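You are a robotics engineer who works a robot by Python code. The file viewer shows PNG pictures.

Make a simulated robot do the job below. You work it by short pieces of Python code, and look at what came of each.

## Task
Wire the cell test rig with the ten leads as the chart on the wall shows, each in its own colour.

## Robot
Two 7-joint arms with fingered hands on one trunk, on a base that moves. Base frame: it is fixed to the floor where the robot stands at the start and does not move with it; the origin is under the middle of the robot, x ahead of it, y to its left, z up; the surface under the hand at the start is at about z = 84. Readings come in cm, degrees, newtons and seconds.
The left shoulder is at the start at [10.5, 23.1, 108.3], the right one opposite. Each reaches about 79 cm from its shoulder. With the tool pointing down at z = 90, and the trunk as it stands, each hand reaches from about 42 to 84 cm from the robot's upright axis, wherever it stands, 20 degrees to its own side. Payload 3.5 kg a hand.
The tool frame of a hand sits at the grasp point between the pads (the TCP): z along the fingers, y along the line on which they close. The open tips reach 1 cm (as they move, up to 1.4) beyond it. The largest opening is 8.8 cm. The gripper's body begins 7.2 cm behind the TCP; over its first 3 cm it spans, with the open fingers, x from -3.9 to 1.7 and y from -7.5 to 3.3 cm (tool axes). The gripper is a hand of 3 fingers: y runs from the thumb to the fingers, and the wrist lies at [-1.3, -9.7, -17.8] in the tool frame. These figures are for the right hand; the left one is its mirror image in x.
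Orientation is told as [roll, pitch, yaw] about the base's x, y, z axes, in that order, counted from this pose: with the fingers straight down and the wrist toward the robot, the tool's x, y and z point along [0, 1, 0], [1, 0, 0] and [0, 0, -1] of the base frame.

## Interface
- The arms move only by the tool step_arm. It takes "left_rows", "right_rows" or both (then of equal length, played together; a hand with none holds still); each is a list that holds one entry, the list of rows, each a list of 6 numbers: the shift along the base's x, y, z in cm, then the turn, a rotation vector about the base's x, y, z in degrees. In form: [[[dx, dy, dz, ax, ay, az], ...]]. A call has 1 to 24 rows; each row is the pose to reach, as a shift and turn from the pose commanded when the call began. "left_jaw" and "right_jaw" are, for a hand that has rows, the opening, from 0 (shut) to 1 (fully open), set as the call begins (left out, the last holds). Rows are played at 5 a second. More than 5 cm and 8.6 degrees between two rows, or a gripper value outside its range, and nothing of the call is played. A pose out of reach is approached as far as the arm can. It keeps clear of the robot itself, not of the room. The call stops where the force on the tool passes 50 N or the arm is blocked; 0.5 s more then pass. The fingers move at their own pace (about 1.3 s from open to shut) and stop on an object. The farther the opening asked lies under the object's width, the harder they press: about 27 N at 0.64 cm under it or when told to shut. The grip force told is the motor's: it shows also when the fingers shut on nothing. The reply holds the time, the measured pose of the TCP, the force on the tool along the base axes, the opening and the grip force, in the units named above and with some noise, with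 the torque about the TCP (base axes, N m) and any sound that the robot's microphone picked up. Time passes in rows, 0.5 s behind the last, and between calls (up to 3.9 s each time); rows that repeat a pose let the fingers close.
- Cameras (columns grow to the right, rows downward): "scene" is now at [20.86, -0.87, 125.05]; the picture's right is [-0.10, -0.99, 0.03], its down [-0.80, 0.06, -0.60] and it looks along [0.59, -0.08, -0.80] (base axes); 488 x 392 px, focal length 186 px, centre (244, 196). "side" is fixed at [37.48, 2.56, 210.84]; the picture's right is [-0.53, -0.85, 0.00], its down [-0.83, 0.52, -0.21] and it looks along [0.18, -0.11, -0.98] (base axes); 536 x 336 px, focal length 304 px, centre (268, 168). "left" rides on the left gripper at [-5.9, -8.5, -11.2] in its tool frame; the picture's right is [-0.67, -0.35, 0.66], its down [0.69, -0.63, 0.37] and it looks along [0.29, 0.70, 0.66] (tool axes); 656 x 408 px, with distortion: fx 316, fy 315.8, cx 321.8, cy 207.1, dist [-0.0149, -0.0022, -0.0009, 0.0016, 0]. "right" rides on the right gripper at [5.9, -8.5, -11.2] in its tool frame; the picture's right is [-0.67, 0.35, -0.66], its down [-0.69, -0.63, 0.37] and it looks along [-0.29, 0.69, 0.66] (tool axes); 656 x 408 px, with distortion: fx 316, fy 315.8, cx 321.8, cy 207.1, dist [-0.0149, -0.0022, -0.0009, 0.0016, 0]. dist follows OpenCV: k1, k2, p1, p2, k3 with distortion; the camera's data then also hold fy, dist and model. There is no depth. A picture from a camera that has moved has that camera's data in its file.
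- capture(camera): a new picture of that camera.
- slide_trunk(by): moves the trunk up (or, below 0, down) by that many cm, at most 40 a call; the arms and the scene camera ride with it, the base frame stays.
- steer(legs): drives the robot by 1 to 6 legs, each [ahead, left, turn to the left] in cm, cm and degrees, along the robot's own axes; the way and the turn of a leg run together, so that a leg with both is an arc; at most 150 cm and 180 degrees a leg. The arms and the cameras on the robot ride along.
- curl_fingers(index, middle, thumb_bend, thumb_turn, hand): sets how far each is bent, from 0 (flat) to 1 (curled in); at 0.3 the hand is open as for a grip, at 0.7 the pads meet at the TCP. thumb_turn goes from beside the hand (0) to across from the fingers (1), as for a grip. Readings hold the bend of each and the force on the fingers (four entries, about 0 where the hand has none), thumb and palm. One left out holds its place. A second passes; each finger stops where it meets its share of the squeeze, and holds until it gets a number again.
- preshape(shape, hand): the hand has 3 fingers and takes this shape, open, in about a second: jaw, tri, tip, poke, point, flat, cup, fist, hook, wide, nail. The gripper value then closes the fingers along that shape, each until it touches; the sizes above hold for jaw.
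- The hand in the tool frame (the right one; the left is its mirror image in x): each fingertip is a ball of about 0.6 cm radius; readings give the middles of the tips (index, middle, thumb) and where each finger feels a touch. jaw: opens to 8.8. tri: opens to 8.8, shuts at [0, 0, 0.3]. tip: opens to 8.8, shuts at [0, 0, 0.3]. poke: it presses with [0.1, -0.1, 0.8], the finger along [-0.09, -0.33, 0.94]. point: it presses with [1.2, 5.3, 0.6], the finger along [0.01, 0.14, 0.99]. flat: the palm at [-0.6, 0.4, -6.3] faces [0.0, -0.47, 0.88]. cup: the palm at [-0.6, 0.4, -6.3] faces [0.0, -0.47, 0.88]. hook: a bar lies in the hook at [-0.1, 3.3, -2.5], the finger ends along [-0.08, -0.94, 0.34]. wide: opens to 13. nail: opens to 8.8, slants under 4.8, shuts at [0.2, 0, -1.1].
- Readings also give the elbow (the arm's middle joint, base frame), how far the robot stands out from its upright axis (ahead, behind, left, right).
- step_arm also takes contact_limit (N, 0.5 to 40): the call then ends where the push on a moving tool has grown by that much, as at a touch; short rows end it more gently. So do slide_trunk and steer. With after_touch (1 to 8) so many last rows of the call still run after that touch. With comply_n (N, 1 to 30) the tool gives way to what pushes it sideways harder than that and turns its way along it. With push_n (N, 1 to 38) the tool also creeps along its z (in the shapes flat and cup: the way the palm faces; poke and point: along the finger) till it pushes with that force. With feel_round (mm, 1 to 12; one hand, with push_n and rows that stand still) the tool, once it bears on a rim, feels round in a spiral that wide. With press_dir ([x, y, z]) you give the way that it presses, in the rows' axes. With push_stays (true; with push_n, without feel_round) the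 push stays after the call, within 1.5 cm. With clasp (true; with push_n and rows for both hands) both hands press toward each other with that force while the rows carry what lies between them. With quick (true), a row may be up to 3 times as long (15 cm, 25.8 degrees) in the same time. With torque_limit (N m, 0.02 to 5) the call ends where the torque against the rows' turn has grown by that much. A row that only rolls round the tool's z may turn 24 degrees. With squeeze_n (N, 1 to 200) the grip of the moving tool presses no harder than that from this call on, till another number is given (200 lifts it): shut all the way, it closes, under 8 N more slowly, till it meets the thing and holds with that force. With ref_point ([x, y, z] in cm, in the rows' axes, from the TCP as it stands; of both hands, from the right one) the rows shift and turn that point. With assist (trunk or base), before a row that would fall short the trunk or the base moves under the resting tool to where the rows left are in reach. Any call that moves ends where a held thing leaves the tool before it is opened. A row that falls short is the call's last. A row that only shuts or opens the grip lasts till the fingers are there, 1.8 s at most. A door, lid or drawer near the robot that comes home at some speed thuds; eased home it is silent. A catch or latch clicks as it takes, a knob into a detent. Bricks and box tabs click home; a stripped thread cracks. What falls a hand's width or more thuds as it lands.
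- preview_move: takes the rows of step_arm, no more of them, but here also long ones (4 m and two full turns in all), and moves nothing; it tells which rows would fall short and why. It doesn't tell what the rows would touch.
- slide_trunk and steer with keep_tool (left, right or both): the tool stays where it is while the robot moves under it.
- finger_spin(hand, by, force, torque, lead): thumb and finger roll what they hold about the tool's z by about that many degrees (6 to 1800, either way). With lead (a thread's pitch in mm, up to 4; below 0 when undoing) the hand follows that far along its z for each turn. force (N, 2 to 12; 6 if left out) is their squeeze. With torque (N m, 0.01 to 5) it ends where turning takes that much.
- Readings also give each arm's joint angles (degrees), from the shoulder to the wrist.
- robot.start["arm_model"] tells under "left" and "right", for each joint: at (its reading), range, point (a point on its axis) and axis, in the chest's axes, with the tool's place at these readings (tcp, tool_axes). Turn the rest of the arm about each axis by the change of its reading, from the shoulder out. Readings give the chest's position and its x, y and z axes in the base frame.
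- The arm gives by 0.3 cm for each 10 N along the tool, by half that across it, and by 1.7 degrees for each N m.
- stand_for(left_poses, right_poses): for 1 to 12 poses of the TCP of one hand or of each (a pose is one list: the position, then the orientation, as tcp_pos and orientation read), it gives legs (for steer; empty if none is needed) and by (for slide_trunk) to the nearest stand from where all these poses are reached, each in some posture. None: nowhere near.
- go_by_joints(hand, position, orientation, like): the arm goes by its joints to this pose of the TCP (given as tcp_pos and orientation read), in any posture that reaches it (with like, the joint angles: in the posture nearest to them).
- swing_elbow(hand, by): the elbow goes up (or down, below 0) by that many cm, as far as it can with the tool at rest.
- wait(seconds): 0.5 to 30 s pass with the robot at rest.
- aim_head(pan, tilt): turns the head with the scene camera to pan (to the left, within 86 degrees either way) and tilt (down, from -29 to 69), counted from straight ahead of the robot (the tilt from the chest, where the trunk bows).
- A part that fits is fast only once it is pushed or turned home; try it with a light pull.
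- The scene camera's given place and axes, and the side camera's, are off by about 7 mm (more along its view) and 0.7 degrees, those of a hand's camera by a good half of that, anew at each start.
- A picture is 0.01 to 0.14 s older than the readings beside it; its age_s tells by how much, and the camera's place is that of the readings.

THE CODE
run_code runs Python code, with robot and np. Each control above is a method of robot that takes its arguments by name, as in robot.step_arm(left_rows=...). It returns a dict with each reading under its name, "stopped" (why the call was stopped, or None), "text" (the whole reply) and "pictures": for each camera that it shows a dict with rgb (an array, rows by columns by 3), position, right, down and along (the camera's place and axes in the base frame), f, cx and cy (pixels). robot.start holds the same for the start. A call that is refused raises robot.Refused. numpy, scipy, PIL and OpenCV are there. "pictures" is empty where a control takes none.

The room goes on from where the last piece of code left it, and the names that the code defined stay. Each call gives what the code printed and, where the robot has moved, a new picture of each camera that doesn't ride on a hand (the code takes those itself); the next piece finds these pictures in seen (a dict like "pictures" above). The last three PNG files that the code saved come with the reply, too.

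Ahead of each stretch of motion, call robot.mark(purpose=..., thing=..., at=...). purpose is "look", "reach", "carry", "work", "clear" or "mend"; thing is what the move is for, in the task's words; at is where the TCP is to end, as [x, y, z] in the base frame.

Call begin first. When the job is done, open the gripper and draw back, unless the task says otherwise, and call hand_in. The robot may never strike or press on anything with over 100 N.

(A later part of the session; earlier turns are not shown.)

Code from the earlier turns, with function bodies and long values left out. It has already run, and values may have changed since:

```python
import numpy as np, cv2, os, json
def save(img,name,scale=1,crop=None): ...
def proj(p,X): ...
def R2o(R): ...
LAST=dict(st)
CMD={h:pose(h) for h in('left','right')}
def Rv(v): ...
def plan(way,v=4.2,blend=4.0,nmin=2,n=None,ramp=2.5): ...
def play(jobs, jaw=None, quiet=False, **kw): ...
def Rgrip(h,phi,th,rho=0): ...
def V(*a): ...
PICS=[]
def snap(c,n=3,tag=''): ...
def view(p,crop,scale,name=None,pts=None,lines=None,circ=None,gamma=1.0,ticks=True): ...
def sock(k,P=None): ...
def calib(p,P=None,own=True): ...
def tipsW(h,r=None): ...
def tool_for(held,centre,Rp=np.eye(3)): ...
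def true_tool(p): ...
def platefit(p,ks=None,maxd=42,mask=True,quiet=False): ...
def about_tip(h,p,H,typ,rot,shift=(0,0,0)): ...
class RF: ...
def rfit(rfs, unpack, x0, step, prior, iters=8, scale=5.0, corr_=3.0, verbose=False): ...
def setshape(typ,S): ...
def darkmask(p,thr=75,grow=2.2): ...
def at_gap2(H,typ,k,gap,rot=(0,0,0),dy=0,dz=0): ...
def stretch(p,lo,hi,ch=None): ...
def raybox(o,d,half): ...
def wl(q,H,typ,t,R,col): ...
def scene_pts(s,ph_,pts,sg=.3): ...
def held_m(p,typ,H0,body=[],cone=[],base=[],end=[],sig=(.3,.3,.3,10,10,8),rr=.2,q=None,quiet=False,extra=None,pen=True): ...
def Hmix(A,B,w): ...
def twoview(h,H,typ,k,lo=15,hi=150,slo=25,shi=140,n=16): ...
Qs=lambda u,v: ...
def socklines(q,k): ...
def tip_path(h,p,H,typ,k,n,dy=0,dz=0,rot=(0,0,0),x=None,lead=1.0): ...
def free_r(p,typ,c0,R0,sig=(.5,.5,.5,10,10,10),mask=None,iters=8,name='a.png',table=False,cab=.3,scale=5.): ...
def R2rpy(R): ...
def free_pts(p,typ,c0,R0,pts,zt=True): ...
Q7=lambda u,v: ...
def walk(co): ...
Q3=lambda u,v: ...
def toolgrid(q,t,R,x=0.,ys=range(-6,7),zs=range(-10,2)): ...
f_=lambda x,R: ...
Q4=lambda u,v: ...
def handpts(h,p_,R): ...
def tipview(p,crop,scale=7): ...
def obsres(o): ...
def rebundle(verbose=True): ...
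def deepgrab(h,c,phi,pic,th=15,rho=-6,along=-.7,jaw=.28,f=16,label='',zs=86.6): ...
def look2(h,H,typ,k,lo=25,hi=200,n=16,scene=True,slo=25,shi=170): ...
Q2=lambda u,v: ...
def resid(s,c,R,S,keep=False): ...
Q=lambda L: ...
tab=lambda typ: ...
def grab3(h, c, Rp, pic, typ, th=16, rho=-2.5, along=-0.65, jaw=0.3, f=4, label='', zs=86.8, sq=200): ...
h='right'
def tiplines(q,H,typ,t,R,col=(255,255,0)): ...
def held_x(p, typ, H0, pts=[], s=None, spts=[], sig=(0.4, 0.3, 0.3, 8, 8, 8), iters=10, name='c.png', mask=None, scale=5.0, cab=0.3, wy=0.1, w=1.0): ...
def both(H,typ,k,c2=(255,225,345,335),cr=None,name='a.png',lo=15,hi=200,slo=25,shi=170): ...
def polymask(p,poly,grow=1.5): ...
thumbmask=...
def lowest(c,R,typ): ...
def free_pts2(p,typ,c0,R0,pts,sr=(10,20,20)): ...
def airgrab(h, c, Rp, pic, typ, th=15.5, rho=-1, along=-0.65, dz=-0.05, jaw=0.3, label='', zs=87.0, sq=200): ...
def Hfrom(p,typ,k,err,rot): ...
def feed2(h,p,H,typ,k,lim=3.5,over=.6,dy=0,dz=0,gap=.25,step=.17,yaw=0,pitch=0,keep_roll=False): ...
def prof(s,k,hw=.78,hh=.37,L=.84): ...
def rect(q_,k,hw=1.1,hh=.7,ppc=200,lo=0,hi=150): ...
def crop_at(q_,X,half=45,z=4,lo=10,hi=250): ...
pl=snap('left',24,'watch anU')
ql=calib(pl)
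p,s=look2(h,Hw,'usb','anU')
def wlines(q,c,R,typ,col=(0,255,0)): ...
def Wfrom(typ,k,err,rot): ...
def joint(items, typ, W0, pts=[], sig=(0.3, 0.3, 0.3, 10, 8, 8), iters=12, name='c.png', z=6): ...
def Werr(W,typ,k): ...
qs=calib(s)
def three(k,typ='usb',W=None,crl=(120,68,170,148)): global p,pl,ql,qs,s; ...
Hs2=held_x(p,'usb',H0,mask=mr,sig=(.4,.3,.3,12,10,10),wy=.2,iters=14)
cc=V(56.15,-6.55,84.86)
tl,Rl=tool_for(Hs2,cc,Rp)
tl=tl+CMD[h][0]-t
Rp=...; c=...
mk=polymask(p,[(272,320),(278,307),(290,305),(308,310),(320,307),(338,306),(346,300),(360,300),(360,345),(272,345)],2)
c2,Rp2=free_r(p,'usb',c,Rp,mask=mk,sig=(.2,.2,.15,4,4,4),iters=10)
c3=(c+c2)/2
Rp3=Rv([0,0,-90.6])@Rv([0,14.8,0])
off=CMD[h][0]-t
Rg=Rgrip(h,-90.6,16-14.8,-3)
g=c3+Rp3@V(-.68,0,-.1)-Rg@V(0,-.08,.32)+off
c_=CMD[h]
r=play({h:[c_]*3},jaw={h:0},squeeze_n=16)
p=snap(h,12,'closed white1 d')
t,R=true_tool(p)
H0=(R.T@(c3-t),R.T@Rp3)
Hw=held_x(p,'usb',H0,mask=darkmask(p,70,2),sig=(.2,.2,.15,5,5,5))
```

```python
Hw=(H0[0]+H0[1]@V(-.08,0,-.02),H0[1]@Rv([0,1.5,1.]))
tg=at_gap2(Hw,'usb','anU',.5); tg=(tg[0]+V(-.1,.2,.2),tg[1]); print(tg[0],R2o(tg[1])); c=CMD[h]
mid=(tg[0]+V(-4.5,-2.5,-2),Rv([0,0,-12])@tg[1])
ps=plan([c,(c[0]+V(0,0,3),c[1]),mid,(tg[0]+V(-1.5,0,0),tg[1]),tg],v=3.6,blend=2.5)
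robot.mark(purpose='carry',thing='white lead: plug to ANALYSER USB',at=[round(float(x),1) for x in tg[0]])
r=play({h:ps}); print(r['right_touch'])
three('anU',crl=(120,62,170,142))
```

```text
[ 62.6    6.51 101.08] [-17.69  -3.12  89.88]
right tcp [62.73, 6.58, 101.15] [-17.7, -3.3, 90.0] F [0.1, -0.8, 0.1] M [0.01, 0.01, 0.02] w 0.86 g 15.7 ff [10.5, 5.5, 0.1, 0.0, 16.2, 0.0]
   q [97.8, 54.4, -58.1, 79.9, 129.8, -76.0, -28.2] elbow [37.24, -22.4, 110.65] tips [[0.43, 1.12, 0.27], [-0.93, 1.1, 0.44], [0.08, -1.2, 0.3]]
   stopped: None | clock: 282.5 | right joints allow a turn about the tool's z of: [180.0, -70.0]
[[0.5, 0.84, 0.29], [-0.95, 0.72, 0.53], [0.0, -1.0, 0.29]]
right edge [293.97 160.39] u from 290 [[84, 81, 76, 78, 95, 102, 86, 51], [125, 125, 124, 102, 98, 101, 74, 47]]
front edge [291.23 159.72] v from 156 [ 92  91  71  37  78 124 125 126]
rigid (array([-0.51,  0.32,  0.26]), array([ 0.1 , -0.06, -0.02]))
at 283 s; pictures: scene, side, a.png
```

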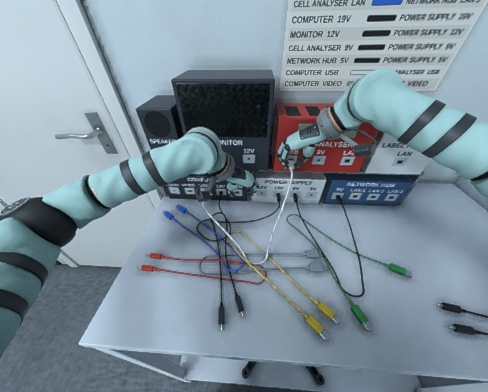

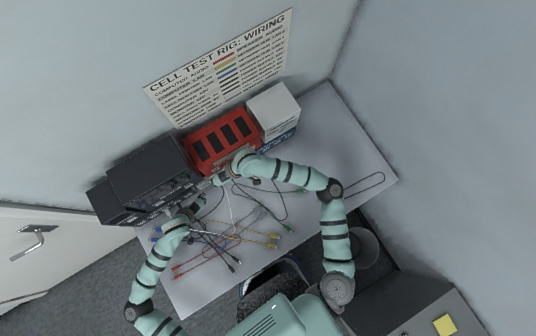

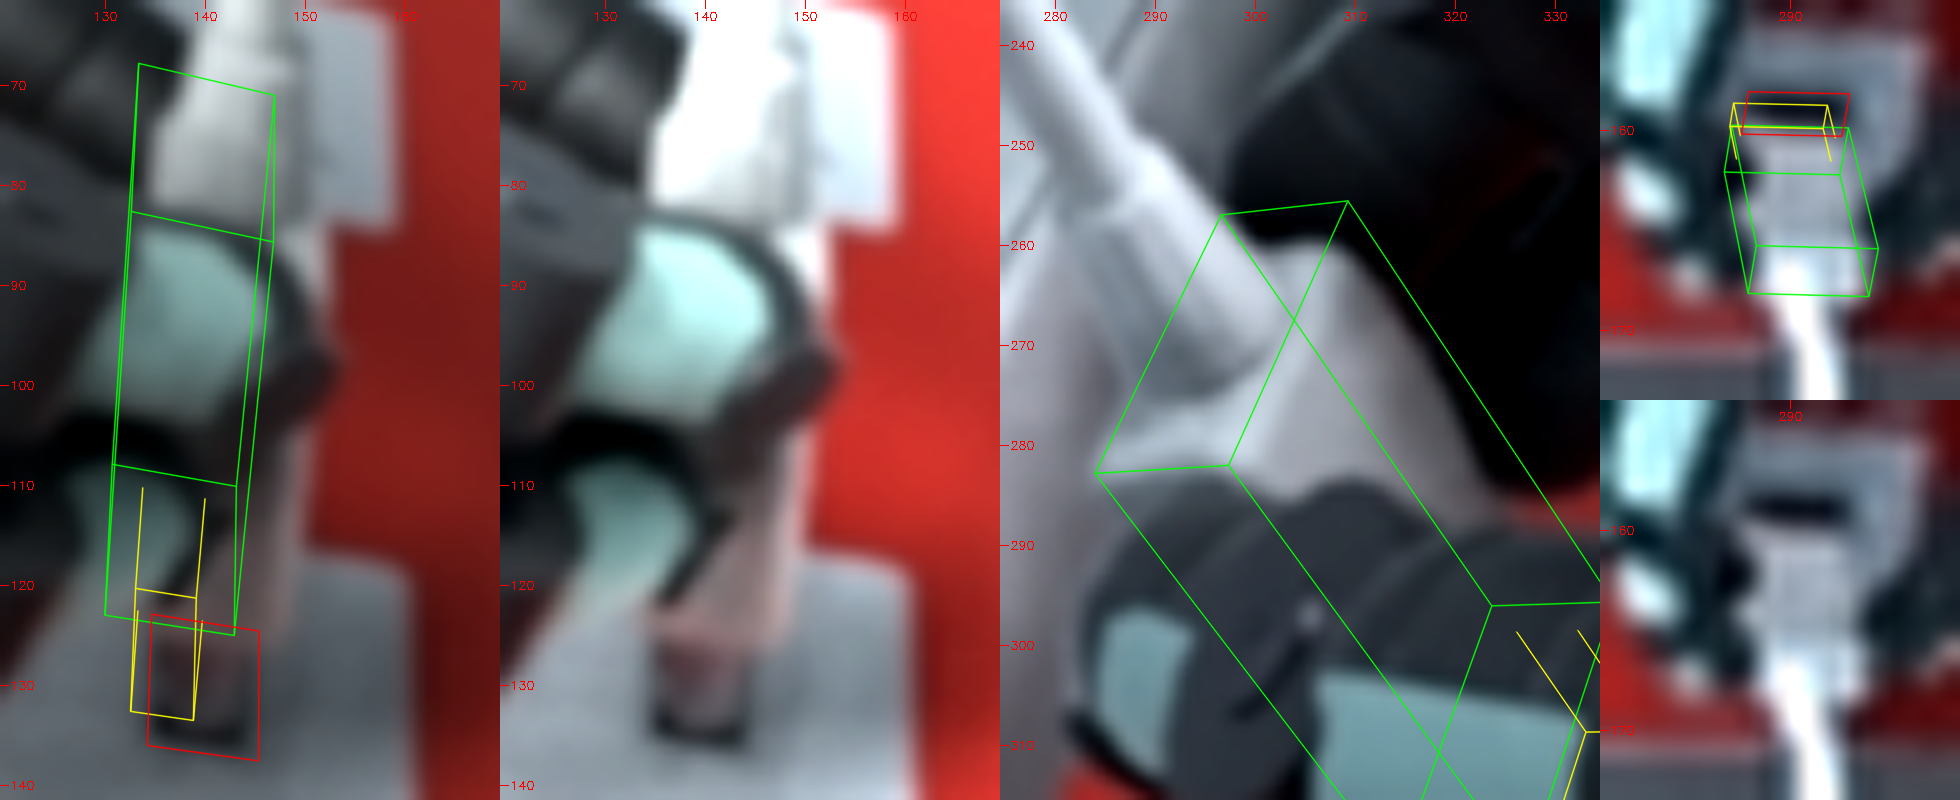

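```python
ml=polymask(pl,[(118,80),(133,82),(142,83),(148,88),(151,95),(154,99),(149,105),(144,108),(143,114),(138,121),(133,124),(120,132)],1.2)
mr=darkmask(p,70,2)|thumbmask(p)
t,R=true_tool(p); W0=Wfrom('usb','anU',(-.5,.28,.03),(-4,2,0))
sp=[(qs,(1.15,-.78,.37),(292.9,None),.35),(qs,(1.47,-.1,.36),(None,160.05),.25),(qs,(-2.5,0,0),(291.0,None),.4)]
for its in([(pl,ml)],[(pl,ml),(p,mr)]):
    W=joint(its,'usb',W0,pts=sp,iters=12,name='c.png' if len(its)==2 else 'b.png'); print(Werr(W,'usb','anU')); print('tips',((np.array(LAST['right_fingertips'])@R.T+t-W[0])@W[1]).round(2).tolist())
    if len(its)==1: Wl=W
crl=(120,62,170,142); u=proj(qs,W[0])[0].round().astype(int); cr=(int(u[0]-9),int(u[1]-10),int(u[0]+9),int(u[1]+10))
save(np.hstack([view(stretch(pl,20,230),crl,10,lines=wlines(ql,*W,'usb')),view(stretch(p,25,200),(275,236,335,316),10,lines=wlines(calib(p),*W,'usb')),np.vstack([view(stretch(s,25,170),cr,20,lines=wlines(qs,*W,'usb')+socklines(qs,'anU')[:4]),view(stretch(s,25,170),cr,20)])]),'a.png')
```

```text
change [ 0.1   0.13 -0.04 -3.89 -2.88  4.59] +- [0.03 0.04 0.01 0.43 0.16 0.47] rms [9.6] obs [-2.3  0.6  2.4]
(array([-0.41,  0.61,  0.08]), array([-7.8 , -0.72,  4.76]))
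tips [[-1.06, 1.21, 0.41], [0.28, 1.03, 0.63], [-0.92, -1.1, 0.04]]
change [ 0.15  0.11 -0.06 -2.98 -0.74 -1.31] +- [0.01 0.01 0.01 0.49 0.17 0.34] rms [9.6, 8.3] obs [-0.8  1.  -0. ]
(array([-0.35,  0.34, -0.01]), array([-7.  ,  1.21, -1.23]))
tips [[-1.25, 1.12, 0.37], [0.09, 1.08, 0.65], [-0.86, -1.17, 0.04]]
at 283 s; pictures: b.png, c.png, a.png
```

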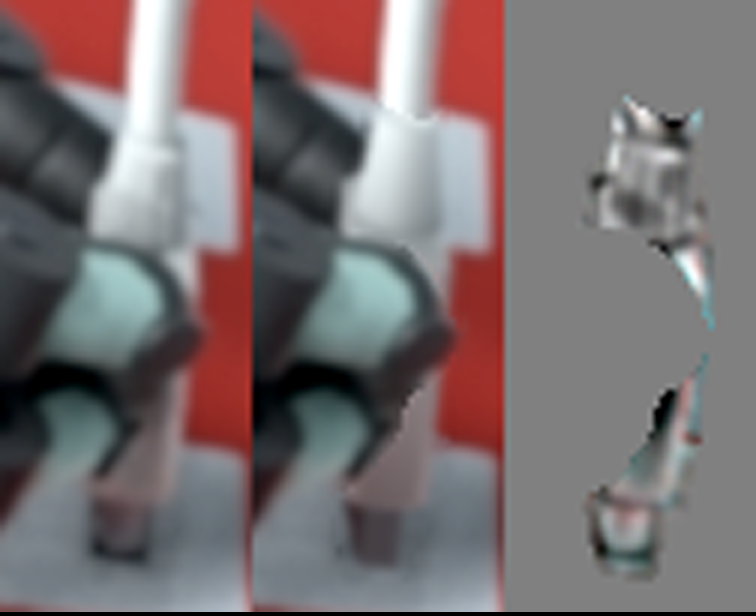

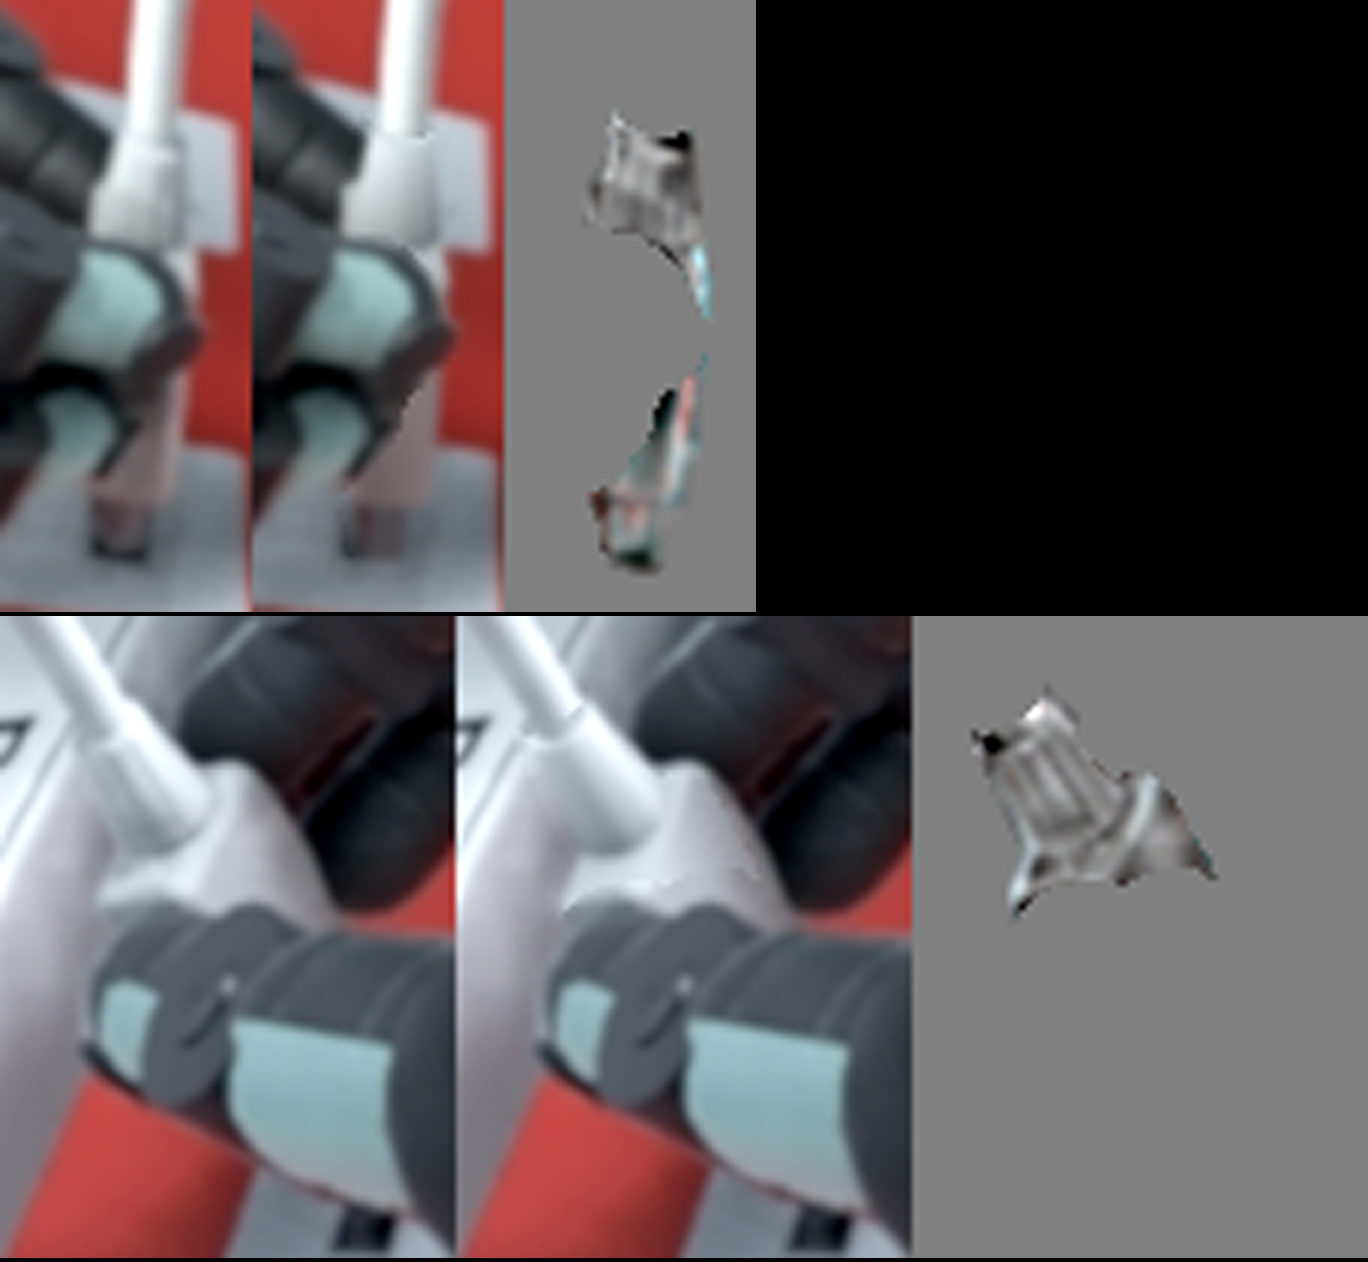

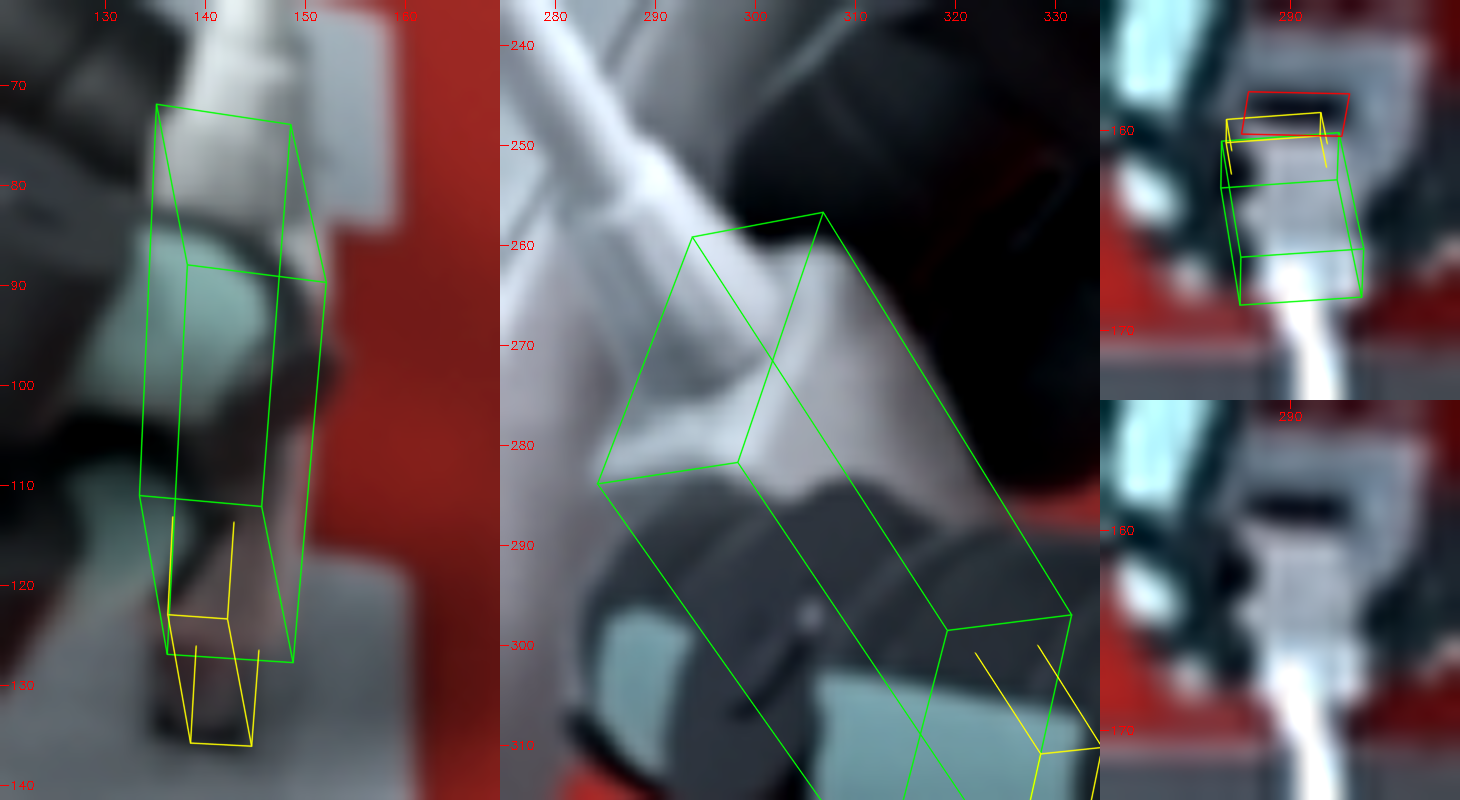

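```python
pa=[q for q in PICS if q['tag']=='around white1'][-1]
mka=polymask(pa,[(272,320),(278,307),(290,305),(308,310),(320,307),(338,306),(346,300),(360,300),(360,345),(272,345)],2)
mkb=polymask(PICS[141],[(274,320),(278,308),(288,301),(340,300),(340,360),(316,356),(284,338),(273,326)],2)
def shapefit(groups,typ,S0,sp,iters=10,z=5,sig=1.0):
    # groups: [(W0,[(pic,mask)],prior sd)]
    def un(x):
        out=[]
        for (W0,its,_),e in zip(groups,x[11:].reshape(-1,6)): out+=[(W0[0]+W0[1]@e[:3],W0[1]@Rv(e[3:]),x[:11])]*len(its)
        return out
    x0=np.r_[S0,np.zeros(6*len(groups))]; its=[i for g in groups for i in g[1]]
    rfs=[RF(p_,calib(p_),*a,mask=m,pad=12,cab=.3,ss=3,sig=sig) for (p_,m),a in zip(its,un(x0))]
    sd=np.r_[sp,np.concatenate([g[2] for g in groups])]
    x,C=rfit(rfs,un,x0,np.r_[[.03,.03,.03,.015,.015,.015,.03,.03,.03,.03,.015],np.tile([.02,.02,.02,1.2,.8,.8],len(groups))],lambda x:(x-x0)/sd,iters)
    print('shape',x[:11].round(3).tolist(),'\n +-',np.sqrt(np.diag(C))[:11]); print(x[11:].reshape(-1,6),[round(float(np.sqrt((rf.r**2).mean())),1) for rf in rfs])
    ims=[rf.pic(z) for rf in rfs]; w=max(i.shape[1] for i in ims); save(np.vstack([np.pad(i,((0,4),(0,w-i.shape[1]),(0,0))) for i in ims]),'a.png')
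    return x[:11],[(W0[0]+W0[1]@e[:3],W0[1]@Rv(e[3:])) for (W0,_,_),e in zip(groups,x[11:].reshape(-1,6))]
sdp=V(.1,.1,.08,4,4,4)
Sn,Ws=shapefit([((c2,Rp2),[(pa,mka)],sdp),((V(56.16,-6.59,84.9),Rv([0,0,-88.5])@Rv([0,14,0])),[(PICS[141],mkb)],sdp),(Wfrom('usb','anU',(-.48,.25,.03),(-2,1,-1)),[(pl,ml),(p,mr)],V(.3,.2,.2,8,8,5))],'usb',V(3.0,1.6,.85,.14,.385,.258,1.03,.84,1.2,.45,.213),V(.05,.05,.15,.06,.04,.04,.1,.05,.03,.03,.02))
print(Werr(Ws[2],'usb','anU'),[R2rpy(w[1]) for w in Ws])
```

```text
shape [3.009, 1.55, 0.892, 0.142, 0.395, 0.259, 1.095, 0.887, 1.227, 0.441, 0.242] 
 +- [0.01 0.01 0.01 0.01 0.   0.   0.01 0.01 0.02 0.02 0.01]
[[-0.05 -0.03  0.02 -0.42  0.33  0.14]
 [ 0.01 -0.06 -0.05  1.3   1.62  1.57]
 [ 0.12  0.14 -0.01 -0.   -0.56  0.83]] [4.9, 4.3, 8.4, 7.3]
(array([-0.35,  0.42,  0.04]), array([-2.  ,  0.46, -0.16])) [array([  0.95,  15.69, -89.78]), array([  1.72,  15.6 , -86.85]), array([-2.  ,  0.45, -0.16])]
at 283 s; pictures: none, as the robot has not moved
```

```python
setshape('usb',(3.0,1.55,.89,.14,.395,.259,1.09,.88,1.2,.45,.235))
lefts=[q for q in PICS if q['tag']=='watch anU']; print([(q['id'],q['state']['clock']) for q in lefts])
pl1=lefts[0]; p1=PICS[pl1['id']+1]; s1=PICS[pl1['id']+2]
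ml1=polymask(pl1,[(120,88),(137,92),(141,94),(148,95),(156,100),(161,107),(152,114),(149,124),(145,131),(135,136),(120,140)],1.2)
mr1=polymask(p1,[(310,245),(311,258),(315,266),(321,266),(324,274),(328,283),(345,283),(345,245)],1.5)|darkmask(p1,70,2)|thumbmask(p1)
for r0 in(-6,2):
    W1=joint([(pl1,ml1),(p1,mr1)],'usb',Wfrom('usb','anU',(0,0,0),(r0,-3,-4)),pts=[(calib(s1),(1.15,-.75,.4),(293.95,None),.3),(calib(pl1),(2.36,.59,-.21),(143.4,137.4),.4)],name='b.png'); print('blocked',Werr(W1,'usb','anU'))
sp=[(qs,(1.15,-.75,.4),(292.9,None),.35),(qs,(1.47,-.1,.4),(None,160.05),.25),(qs,(-2.5,0,0),(291.0,None),.4),(ql,(2.36,.59,0),(139.8,134),.4)]
for r0 in(-6,2):
    W=joint([(pl,ml),(p,mr)],'usb',Wfrom('usb','anU',(-.45,.3,.03),(r0,1,0)),pts=sp); print('now',Werr(W,'usb','anU'),((np.array(LAST['right_fingertips'])@R.T+t-W[0])@W[1]).round(2).tolist())
save(np.hstack([view(stretch(pl,20,230),crl,10,lines=wlines(ql,*W,'usb')),view(stretch(pl1,20,230),crl,10,lines=wlines(calib(pl1),*W1,'usb')),np.vstack([view(stretch(s,25,170),cr,20,lines=wlines(qs,*W,'usb')+socklines(qs,'anU')[:4]),view(stretch(s,25,170),cr,20)])]),'a.png')
```

```text
[(154, 266.5), (157, 268.3), (163, 282.5)]
change [ 0.12 -0.13 -0.03  2.41 -0.59  1.53] +- [0.   0.01 0.   0.38 0.15 0.21] rms [10.7, 9.9] obs [-0.3  0.2  1.6]
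blocked (array([ 0.11, -0.08,  0.01]), array([-3.65, -3.59, -2.38]))
change [ 0.1  -0.13 -0.02 -5.39 -0.93  1.9 ] +- [0.01 0.01 0.   0.38 0.15 0.24] rms [10.8, 10.7] obs [-0.4 -0.2  1.5]
blocked (array([ 0.1 , -0.06,  0.02]), array([-3.47, -3.77, -2.26]))
change [ 0.13  0.06  0.    2.17 -0.78 -2.22] +- [0.01 0.01 0.   0.5  0.13 0.3 ] rms [9.3, 7.2] obs [-0.2 -0.  -0.2 -0.2  2.3]
now (array([-0.32,  0.27,  0.06]), array([-3.85,  0.1 , -2.2 ])) [[-1.25, 1.15, 0.3], [0.1, 1.15, 0.56], [-0.83, -1.15, 0.1]]
change [ 0.14  0.08 -0.02  3.59 -0.32 -1.32] +- [0.01 0.01 0.   0.55 0.11 0.31] rms [9.4, 7.1] obs [-0.3  0.5 -0.  -2.4  3.6]
now (array([-0.31,  0.33,  0.02]), array([ 5.58,  0.71, -1.36])) [[-1.25, 1.18, 0.11], [0.1, 1.2, 0.38], [-0.86, -1.13, 0.29]]
at 283 s; pictures: b.png, c.png, a.png
```

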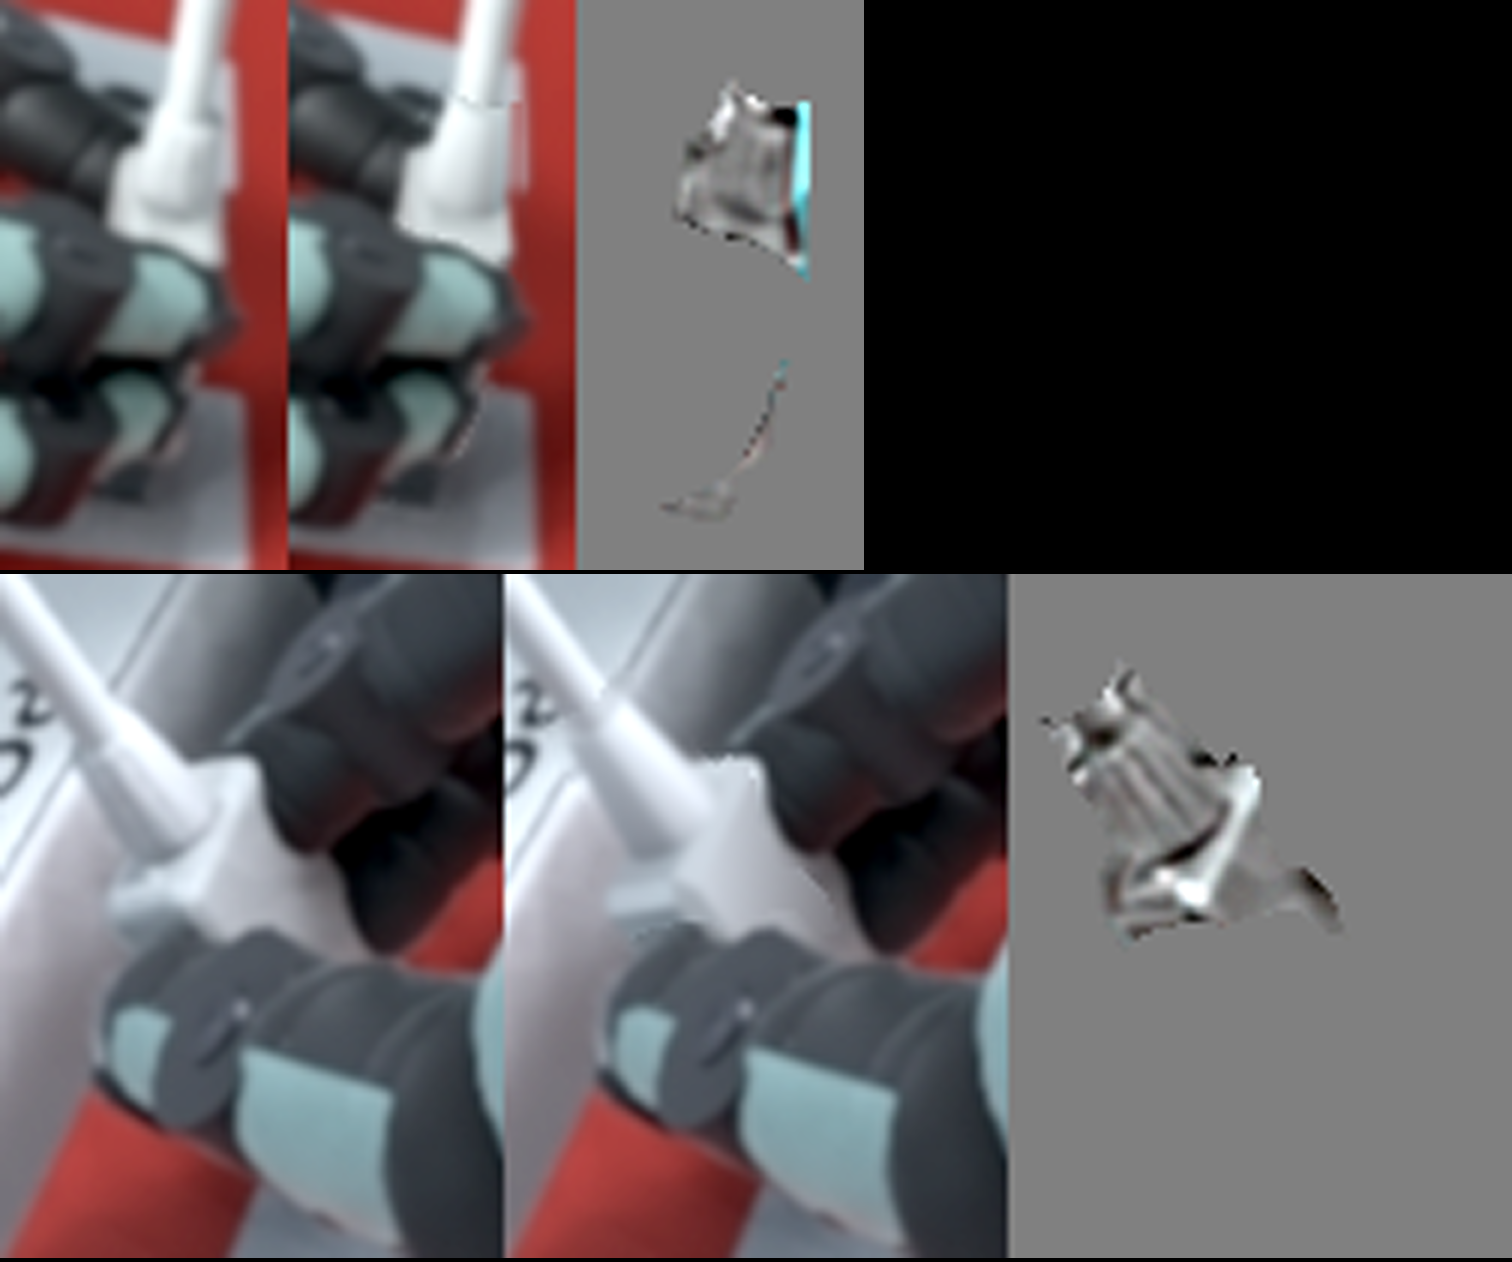

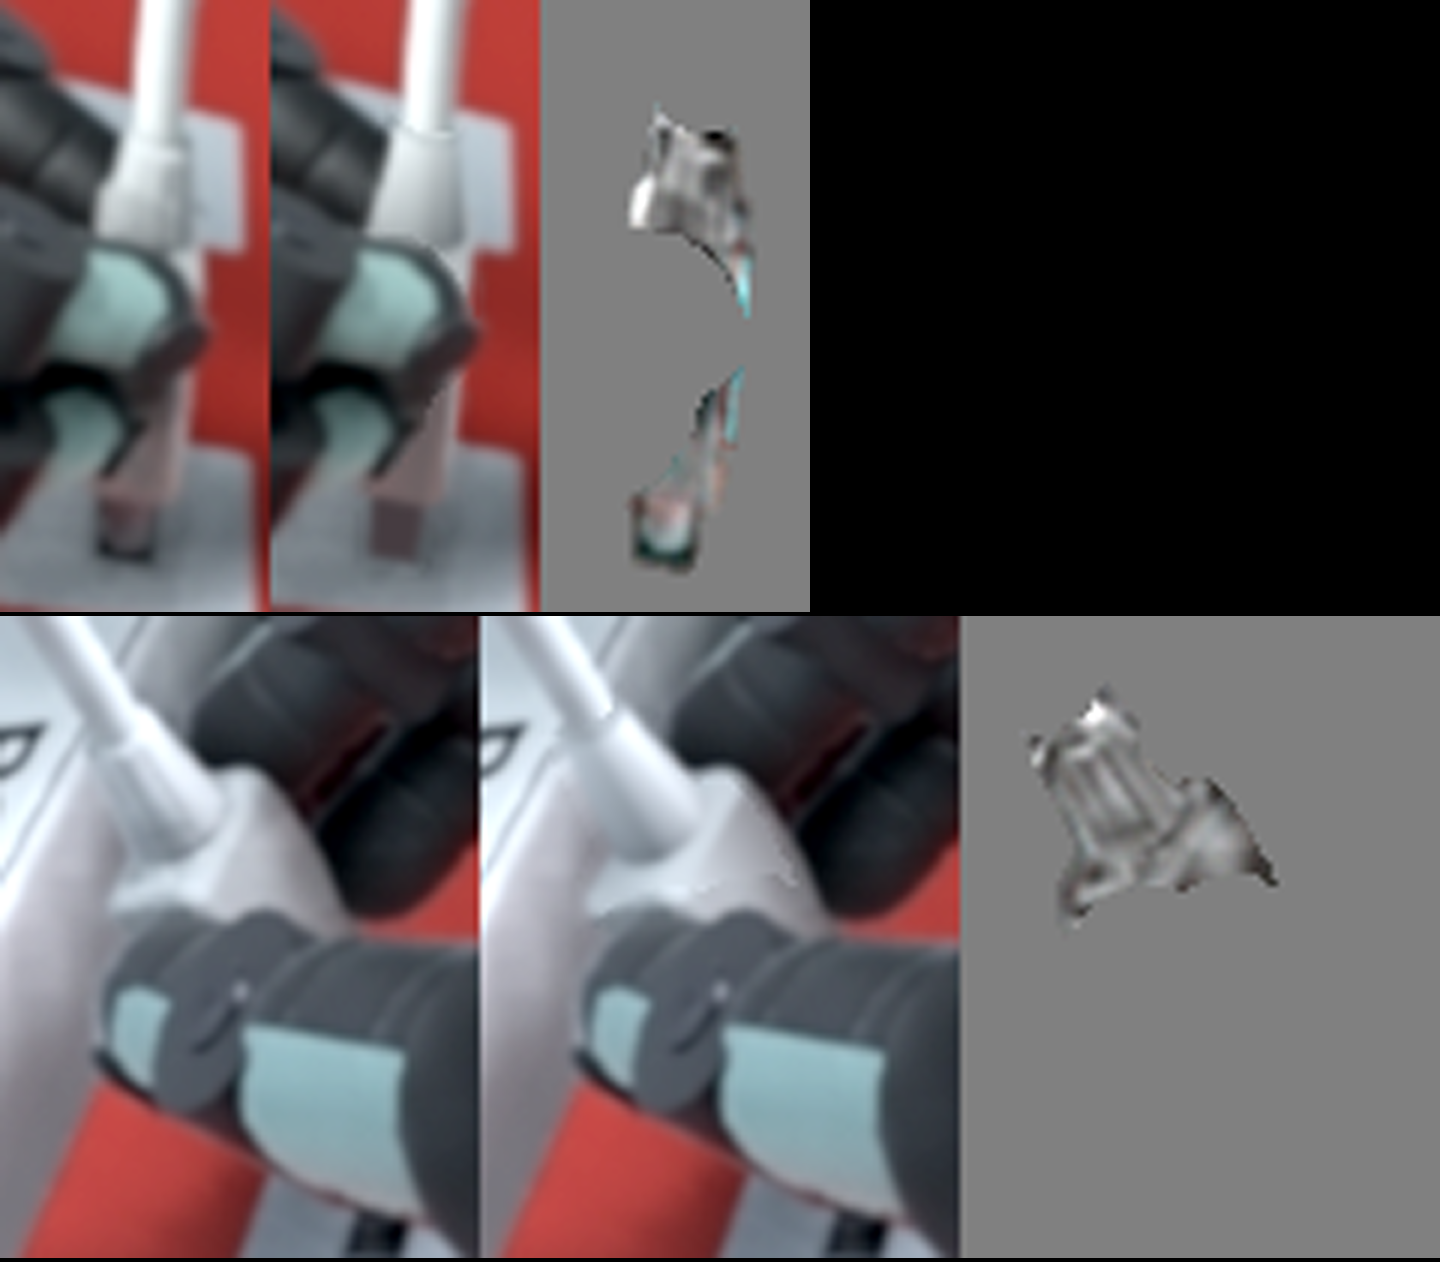

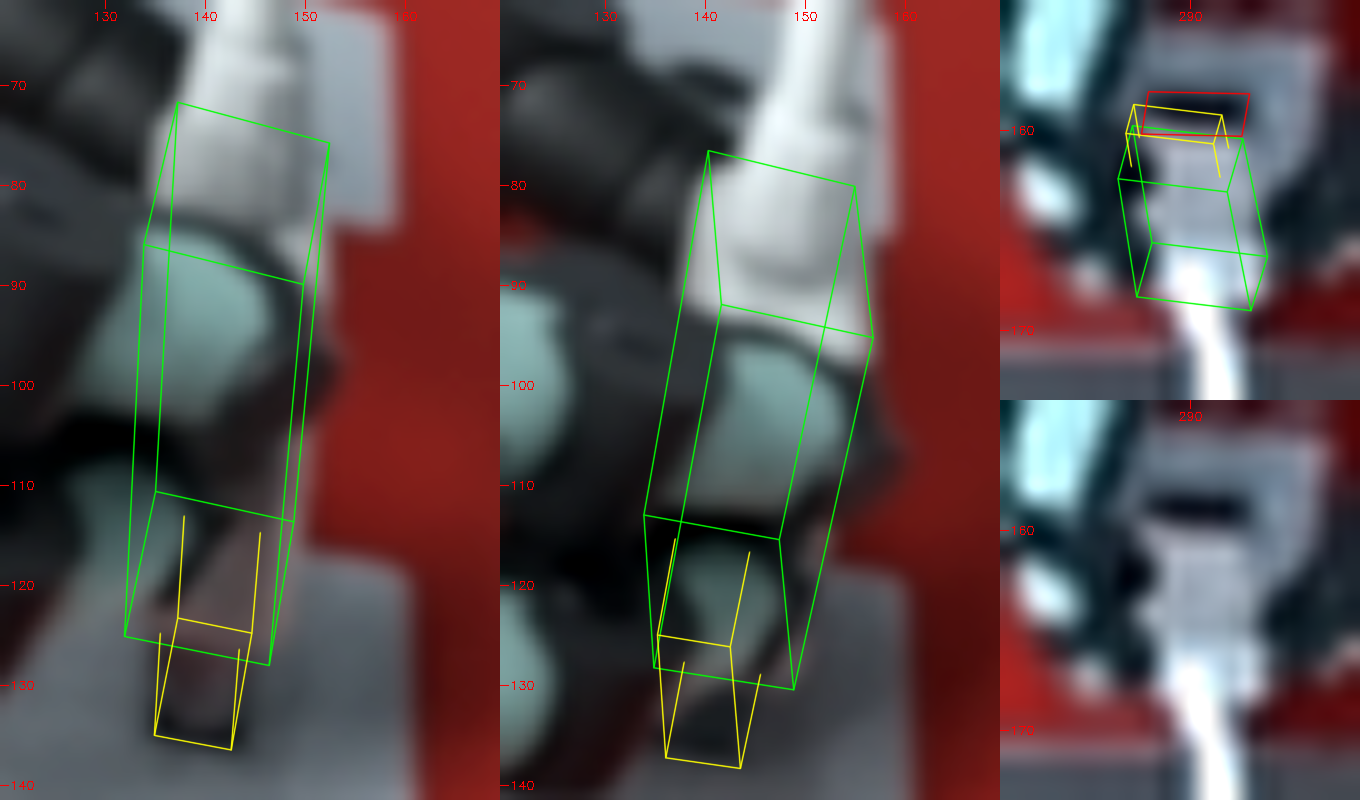

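```python
W=Wfrom('usb','anU',(-.42,.29,.04),(-2,.4,-1.5)); Hw=(R.T@(W[0]-t),R.T@W[1])
tg=about_tip(h,p,Hw,'usb',[1.8,-.4,2.5],(.2,-.25,-.02)); c=CMD[h]
r=play({h:plan([c,tg],n=2,ramp=1)},contact_limit=3)
def prof(s,k,hw=.75,hh=.40,L=.88):
    qs=calib(s); a=proj(qs,sock(k)+V(-L-.36,-hw,hh))[0]; b=proj(qs,sock(k)+V(-L-.03,-.1,hh))[0]; u,v=int(round(a[0])),int(round(a[1]+.01))
    print('right edge',a.round(2),'u from',u-4,s['rgb'][v:v+3,u-4:u+4].mean(2).round().astype(int).tolist())
    u,v=int(b[0]),int(round(b[1])); print('front edge',b.round(2),'v from',v-4,s['rgb'][v-4:v+4,u:u+2].mean((1,2)).round().astype(int))
three('anU',crl=(120,66,170,146))
```

```text
right tcp [62.96, 6.27, 101.11] [-18.1, -4.9, 92.2] F [0.3, 0.2, 0.1] M [0.05, -0.04, 0.02] w 0.89 g 16.5 ff [10.5, 5.5, 0.1, 0.0, 16.3, 0.0]
   q [96.4, 54.5, -56.3, 78.8, 132.1, -76.8, -32.1] elbow [37.03, -22.59, 110.3] tips [[0.43, 1.12, 0.27], [-0.93, 1.1, 0.44], [0.08, -1.2, 0.3]]
   stopped: None | clock: 283.3 | right joints allow a turn about the tool's z of: [180.0, -70.0]
right edge [293.85 160.37] u from 290 [[112, 106, 100, 90, 90, 94, 82, 50], [97, 108, 113, 109, 99, 94, 72, 49], [102, 103, 113, 112, 105, 96, 65, 49]]
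front edge [291.22 159.67] v from 156 [ 98  96  71  54 103 111 108 111]
rigid (array([-0.25,  0.01,  0.04]), array([-0.48,  0.09,  0.84]))
at 283 s; pictures: scene, side, a.png
```

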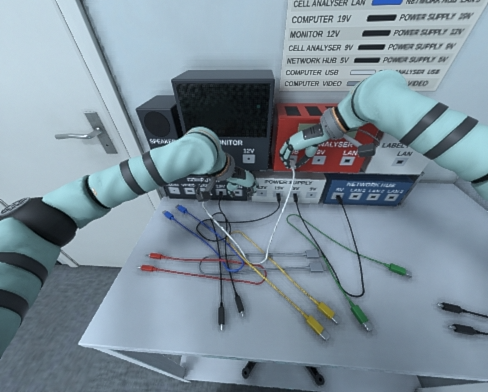

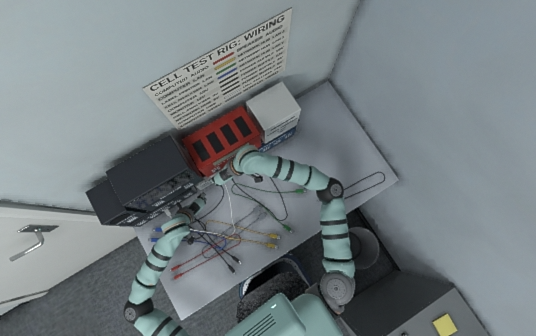

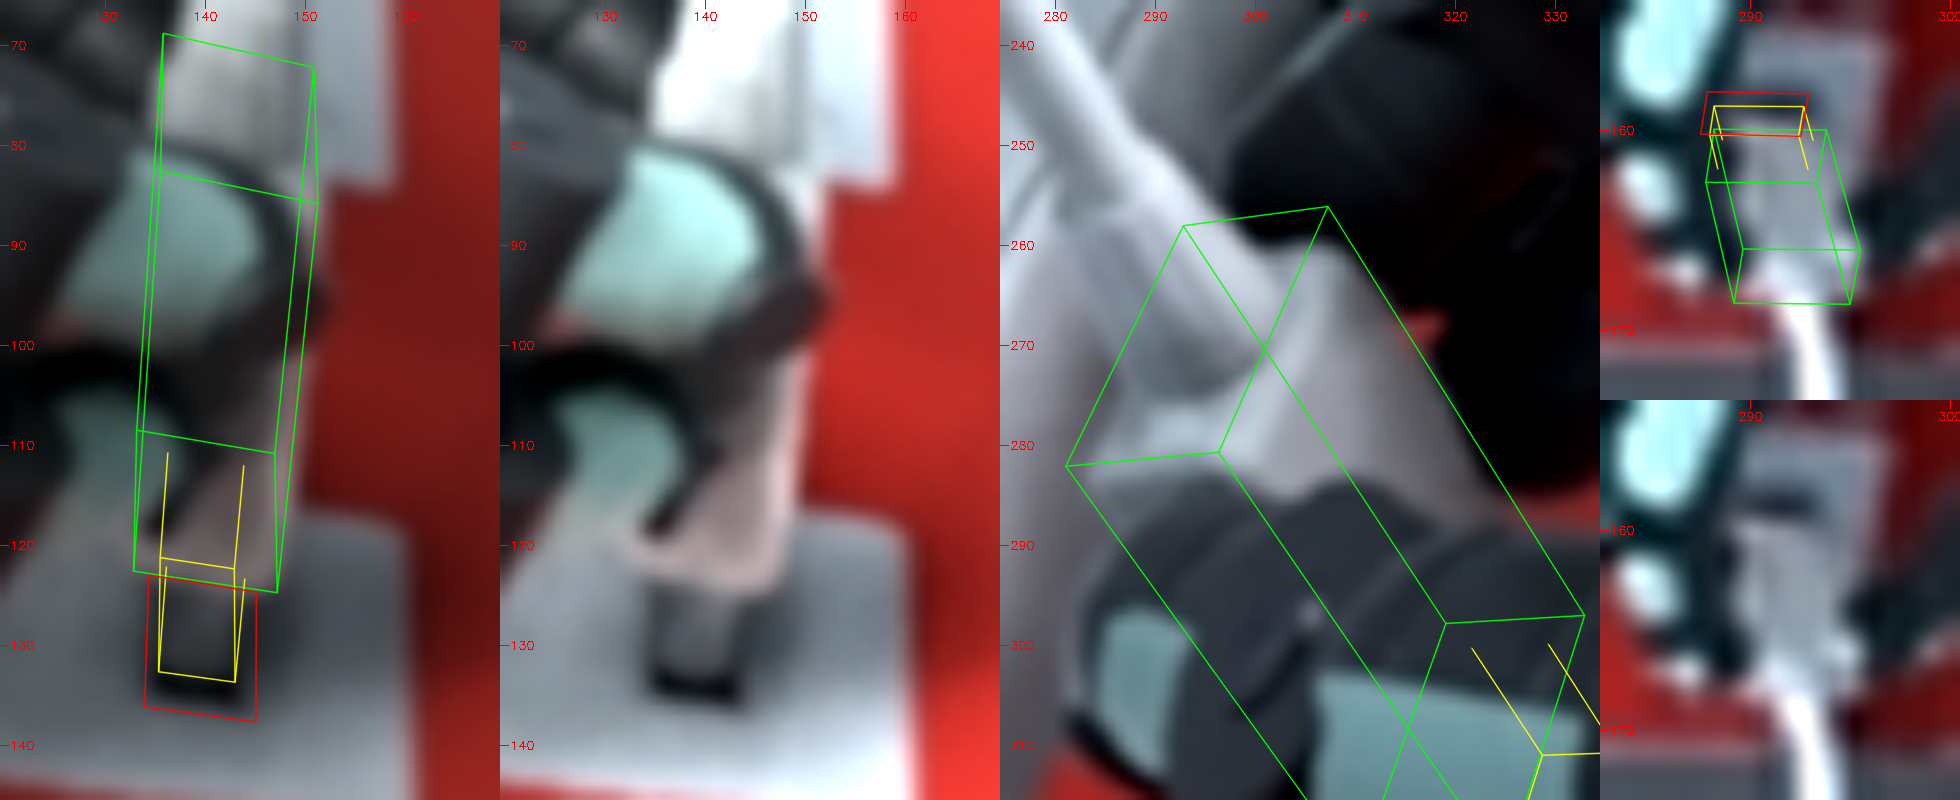

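```python
robot.mark(purpose='work',thing='white lead: press plug into ANALYSER USB',at=[64.2,6.3,101.1])
c=CMD[h]; r=play({h:[(c[0]+V(x,-.01,-.03),c[1]) for x in np.arange(.14,1.0,.14)]},contact_limit=4.5)
three('anU',crl=(120,66,170,146))
```

```text
right tcp [63.24, 6.11, 101.08] [-18.1, -4.9, 92.2] F [-0.4, 1.1, 1.2] M [0.02, -0.02, 0.04] w 0.89 g 16.3 ff [10.5, 6.6, 0.1, 0.1, 16.3, 0.0]
   q [97.0, 54.3, -57.5, 77.5, 132.8, -76.3, -33.3] elbow [37.46, -22.7, 110.58] tips [[0.61, 1.07, 0.25], [-1.0, 1.0, 0.31], [0.07, -1.22, 0.26]]
   stopped: stopped in row 5 (right hand): the force on the tool changed by as much as was asked; the commanded pose now lies on the row's line, as far along as the tool got | clock: 284.8 | right joints allow a turn about the tool's z of: [150.0, -80.0] | stopped in row 5 (right hand): the force on the tool changed by as much as was asked; the commanded pose now lies on the row's line, as far along as the tool got
right edge [293.81 160.78] u from 290 [[104, 103, 105, 101, 89, 83, 65, 45], [99, 98, 109, 109, 100, 82, 55, 42], [109, 104, 111, 111, 101, 63, 42, 41]]
front edge [291.2  160.08] v from 156 [102  98  93  59  94 104 103 107]
rigid (array([0.1 , 0.01, 0.03]), array([-0.57,  0.05,  0.84]))
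at 285 s; pictures: scene, side, a.png
```

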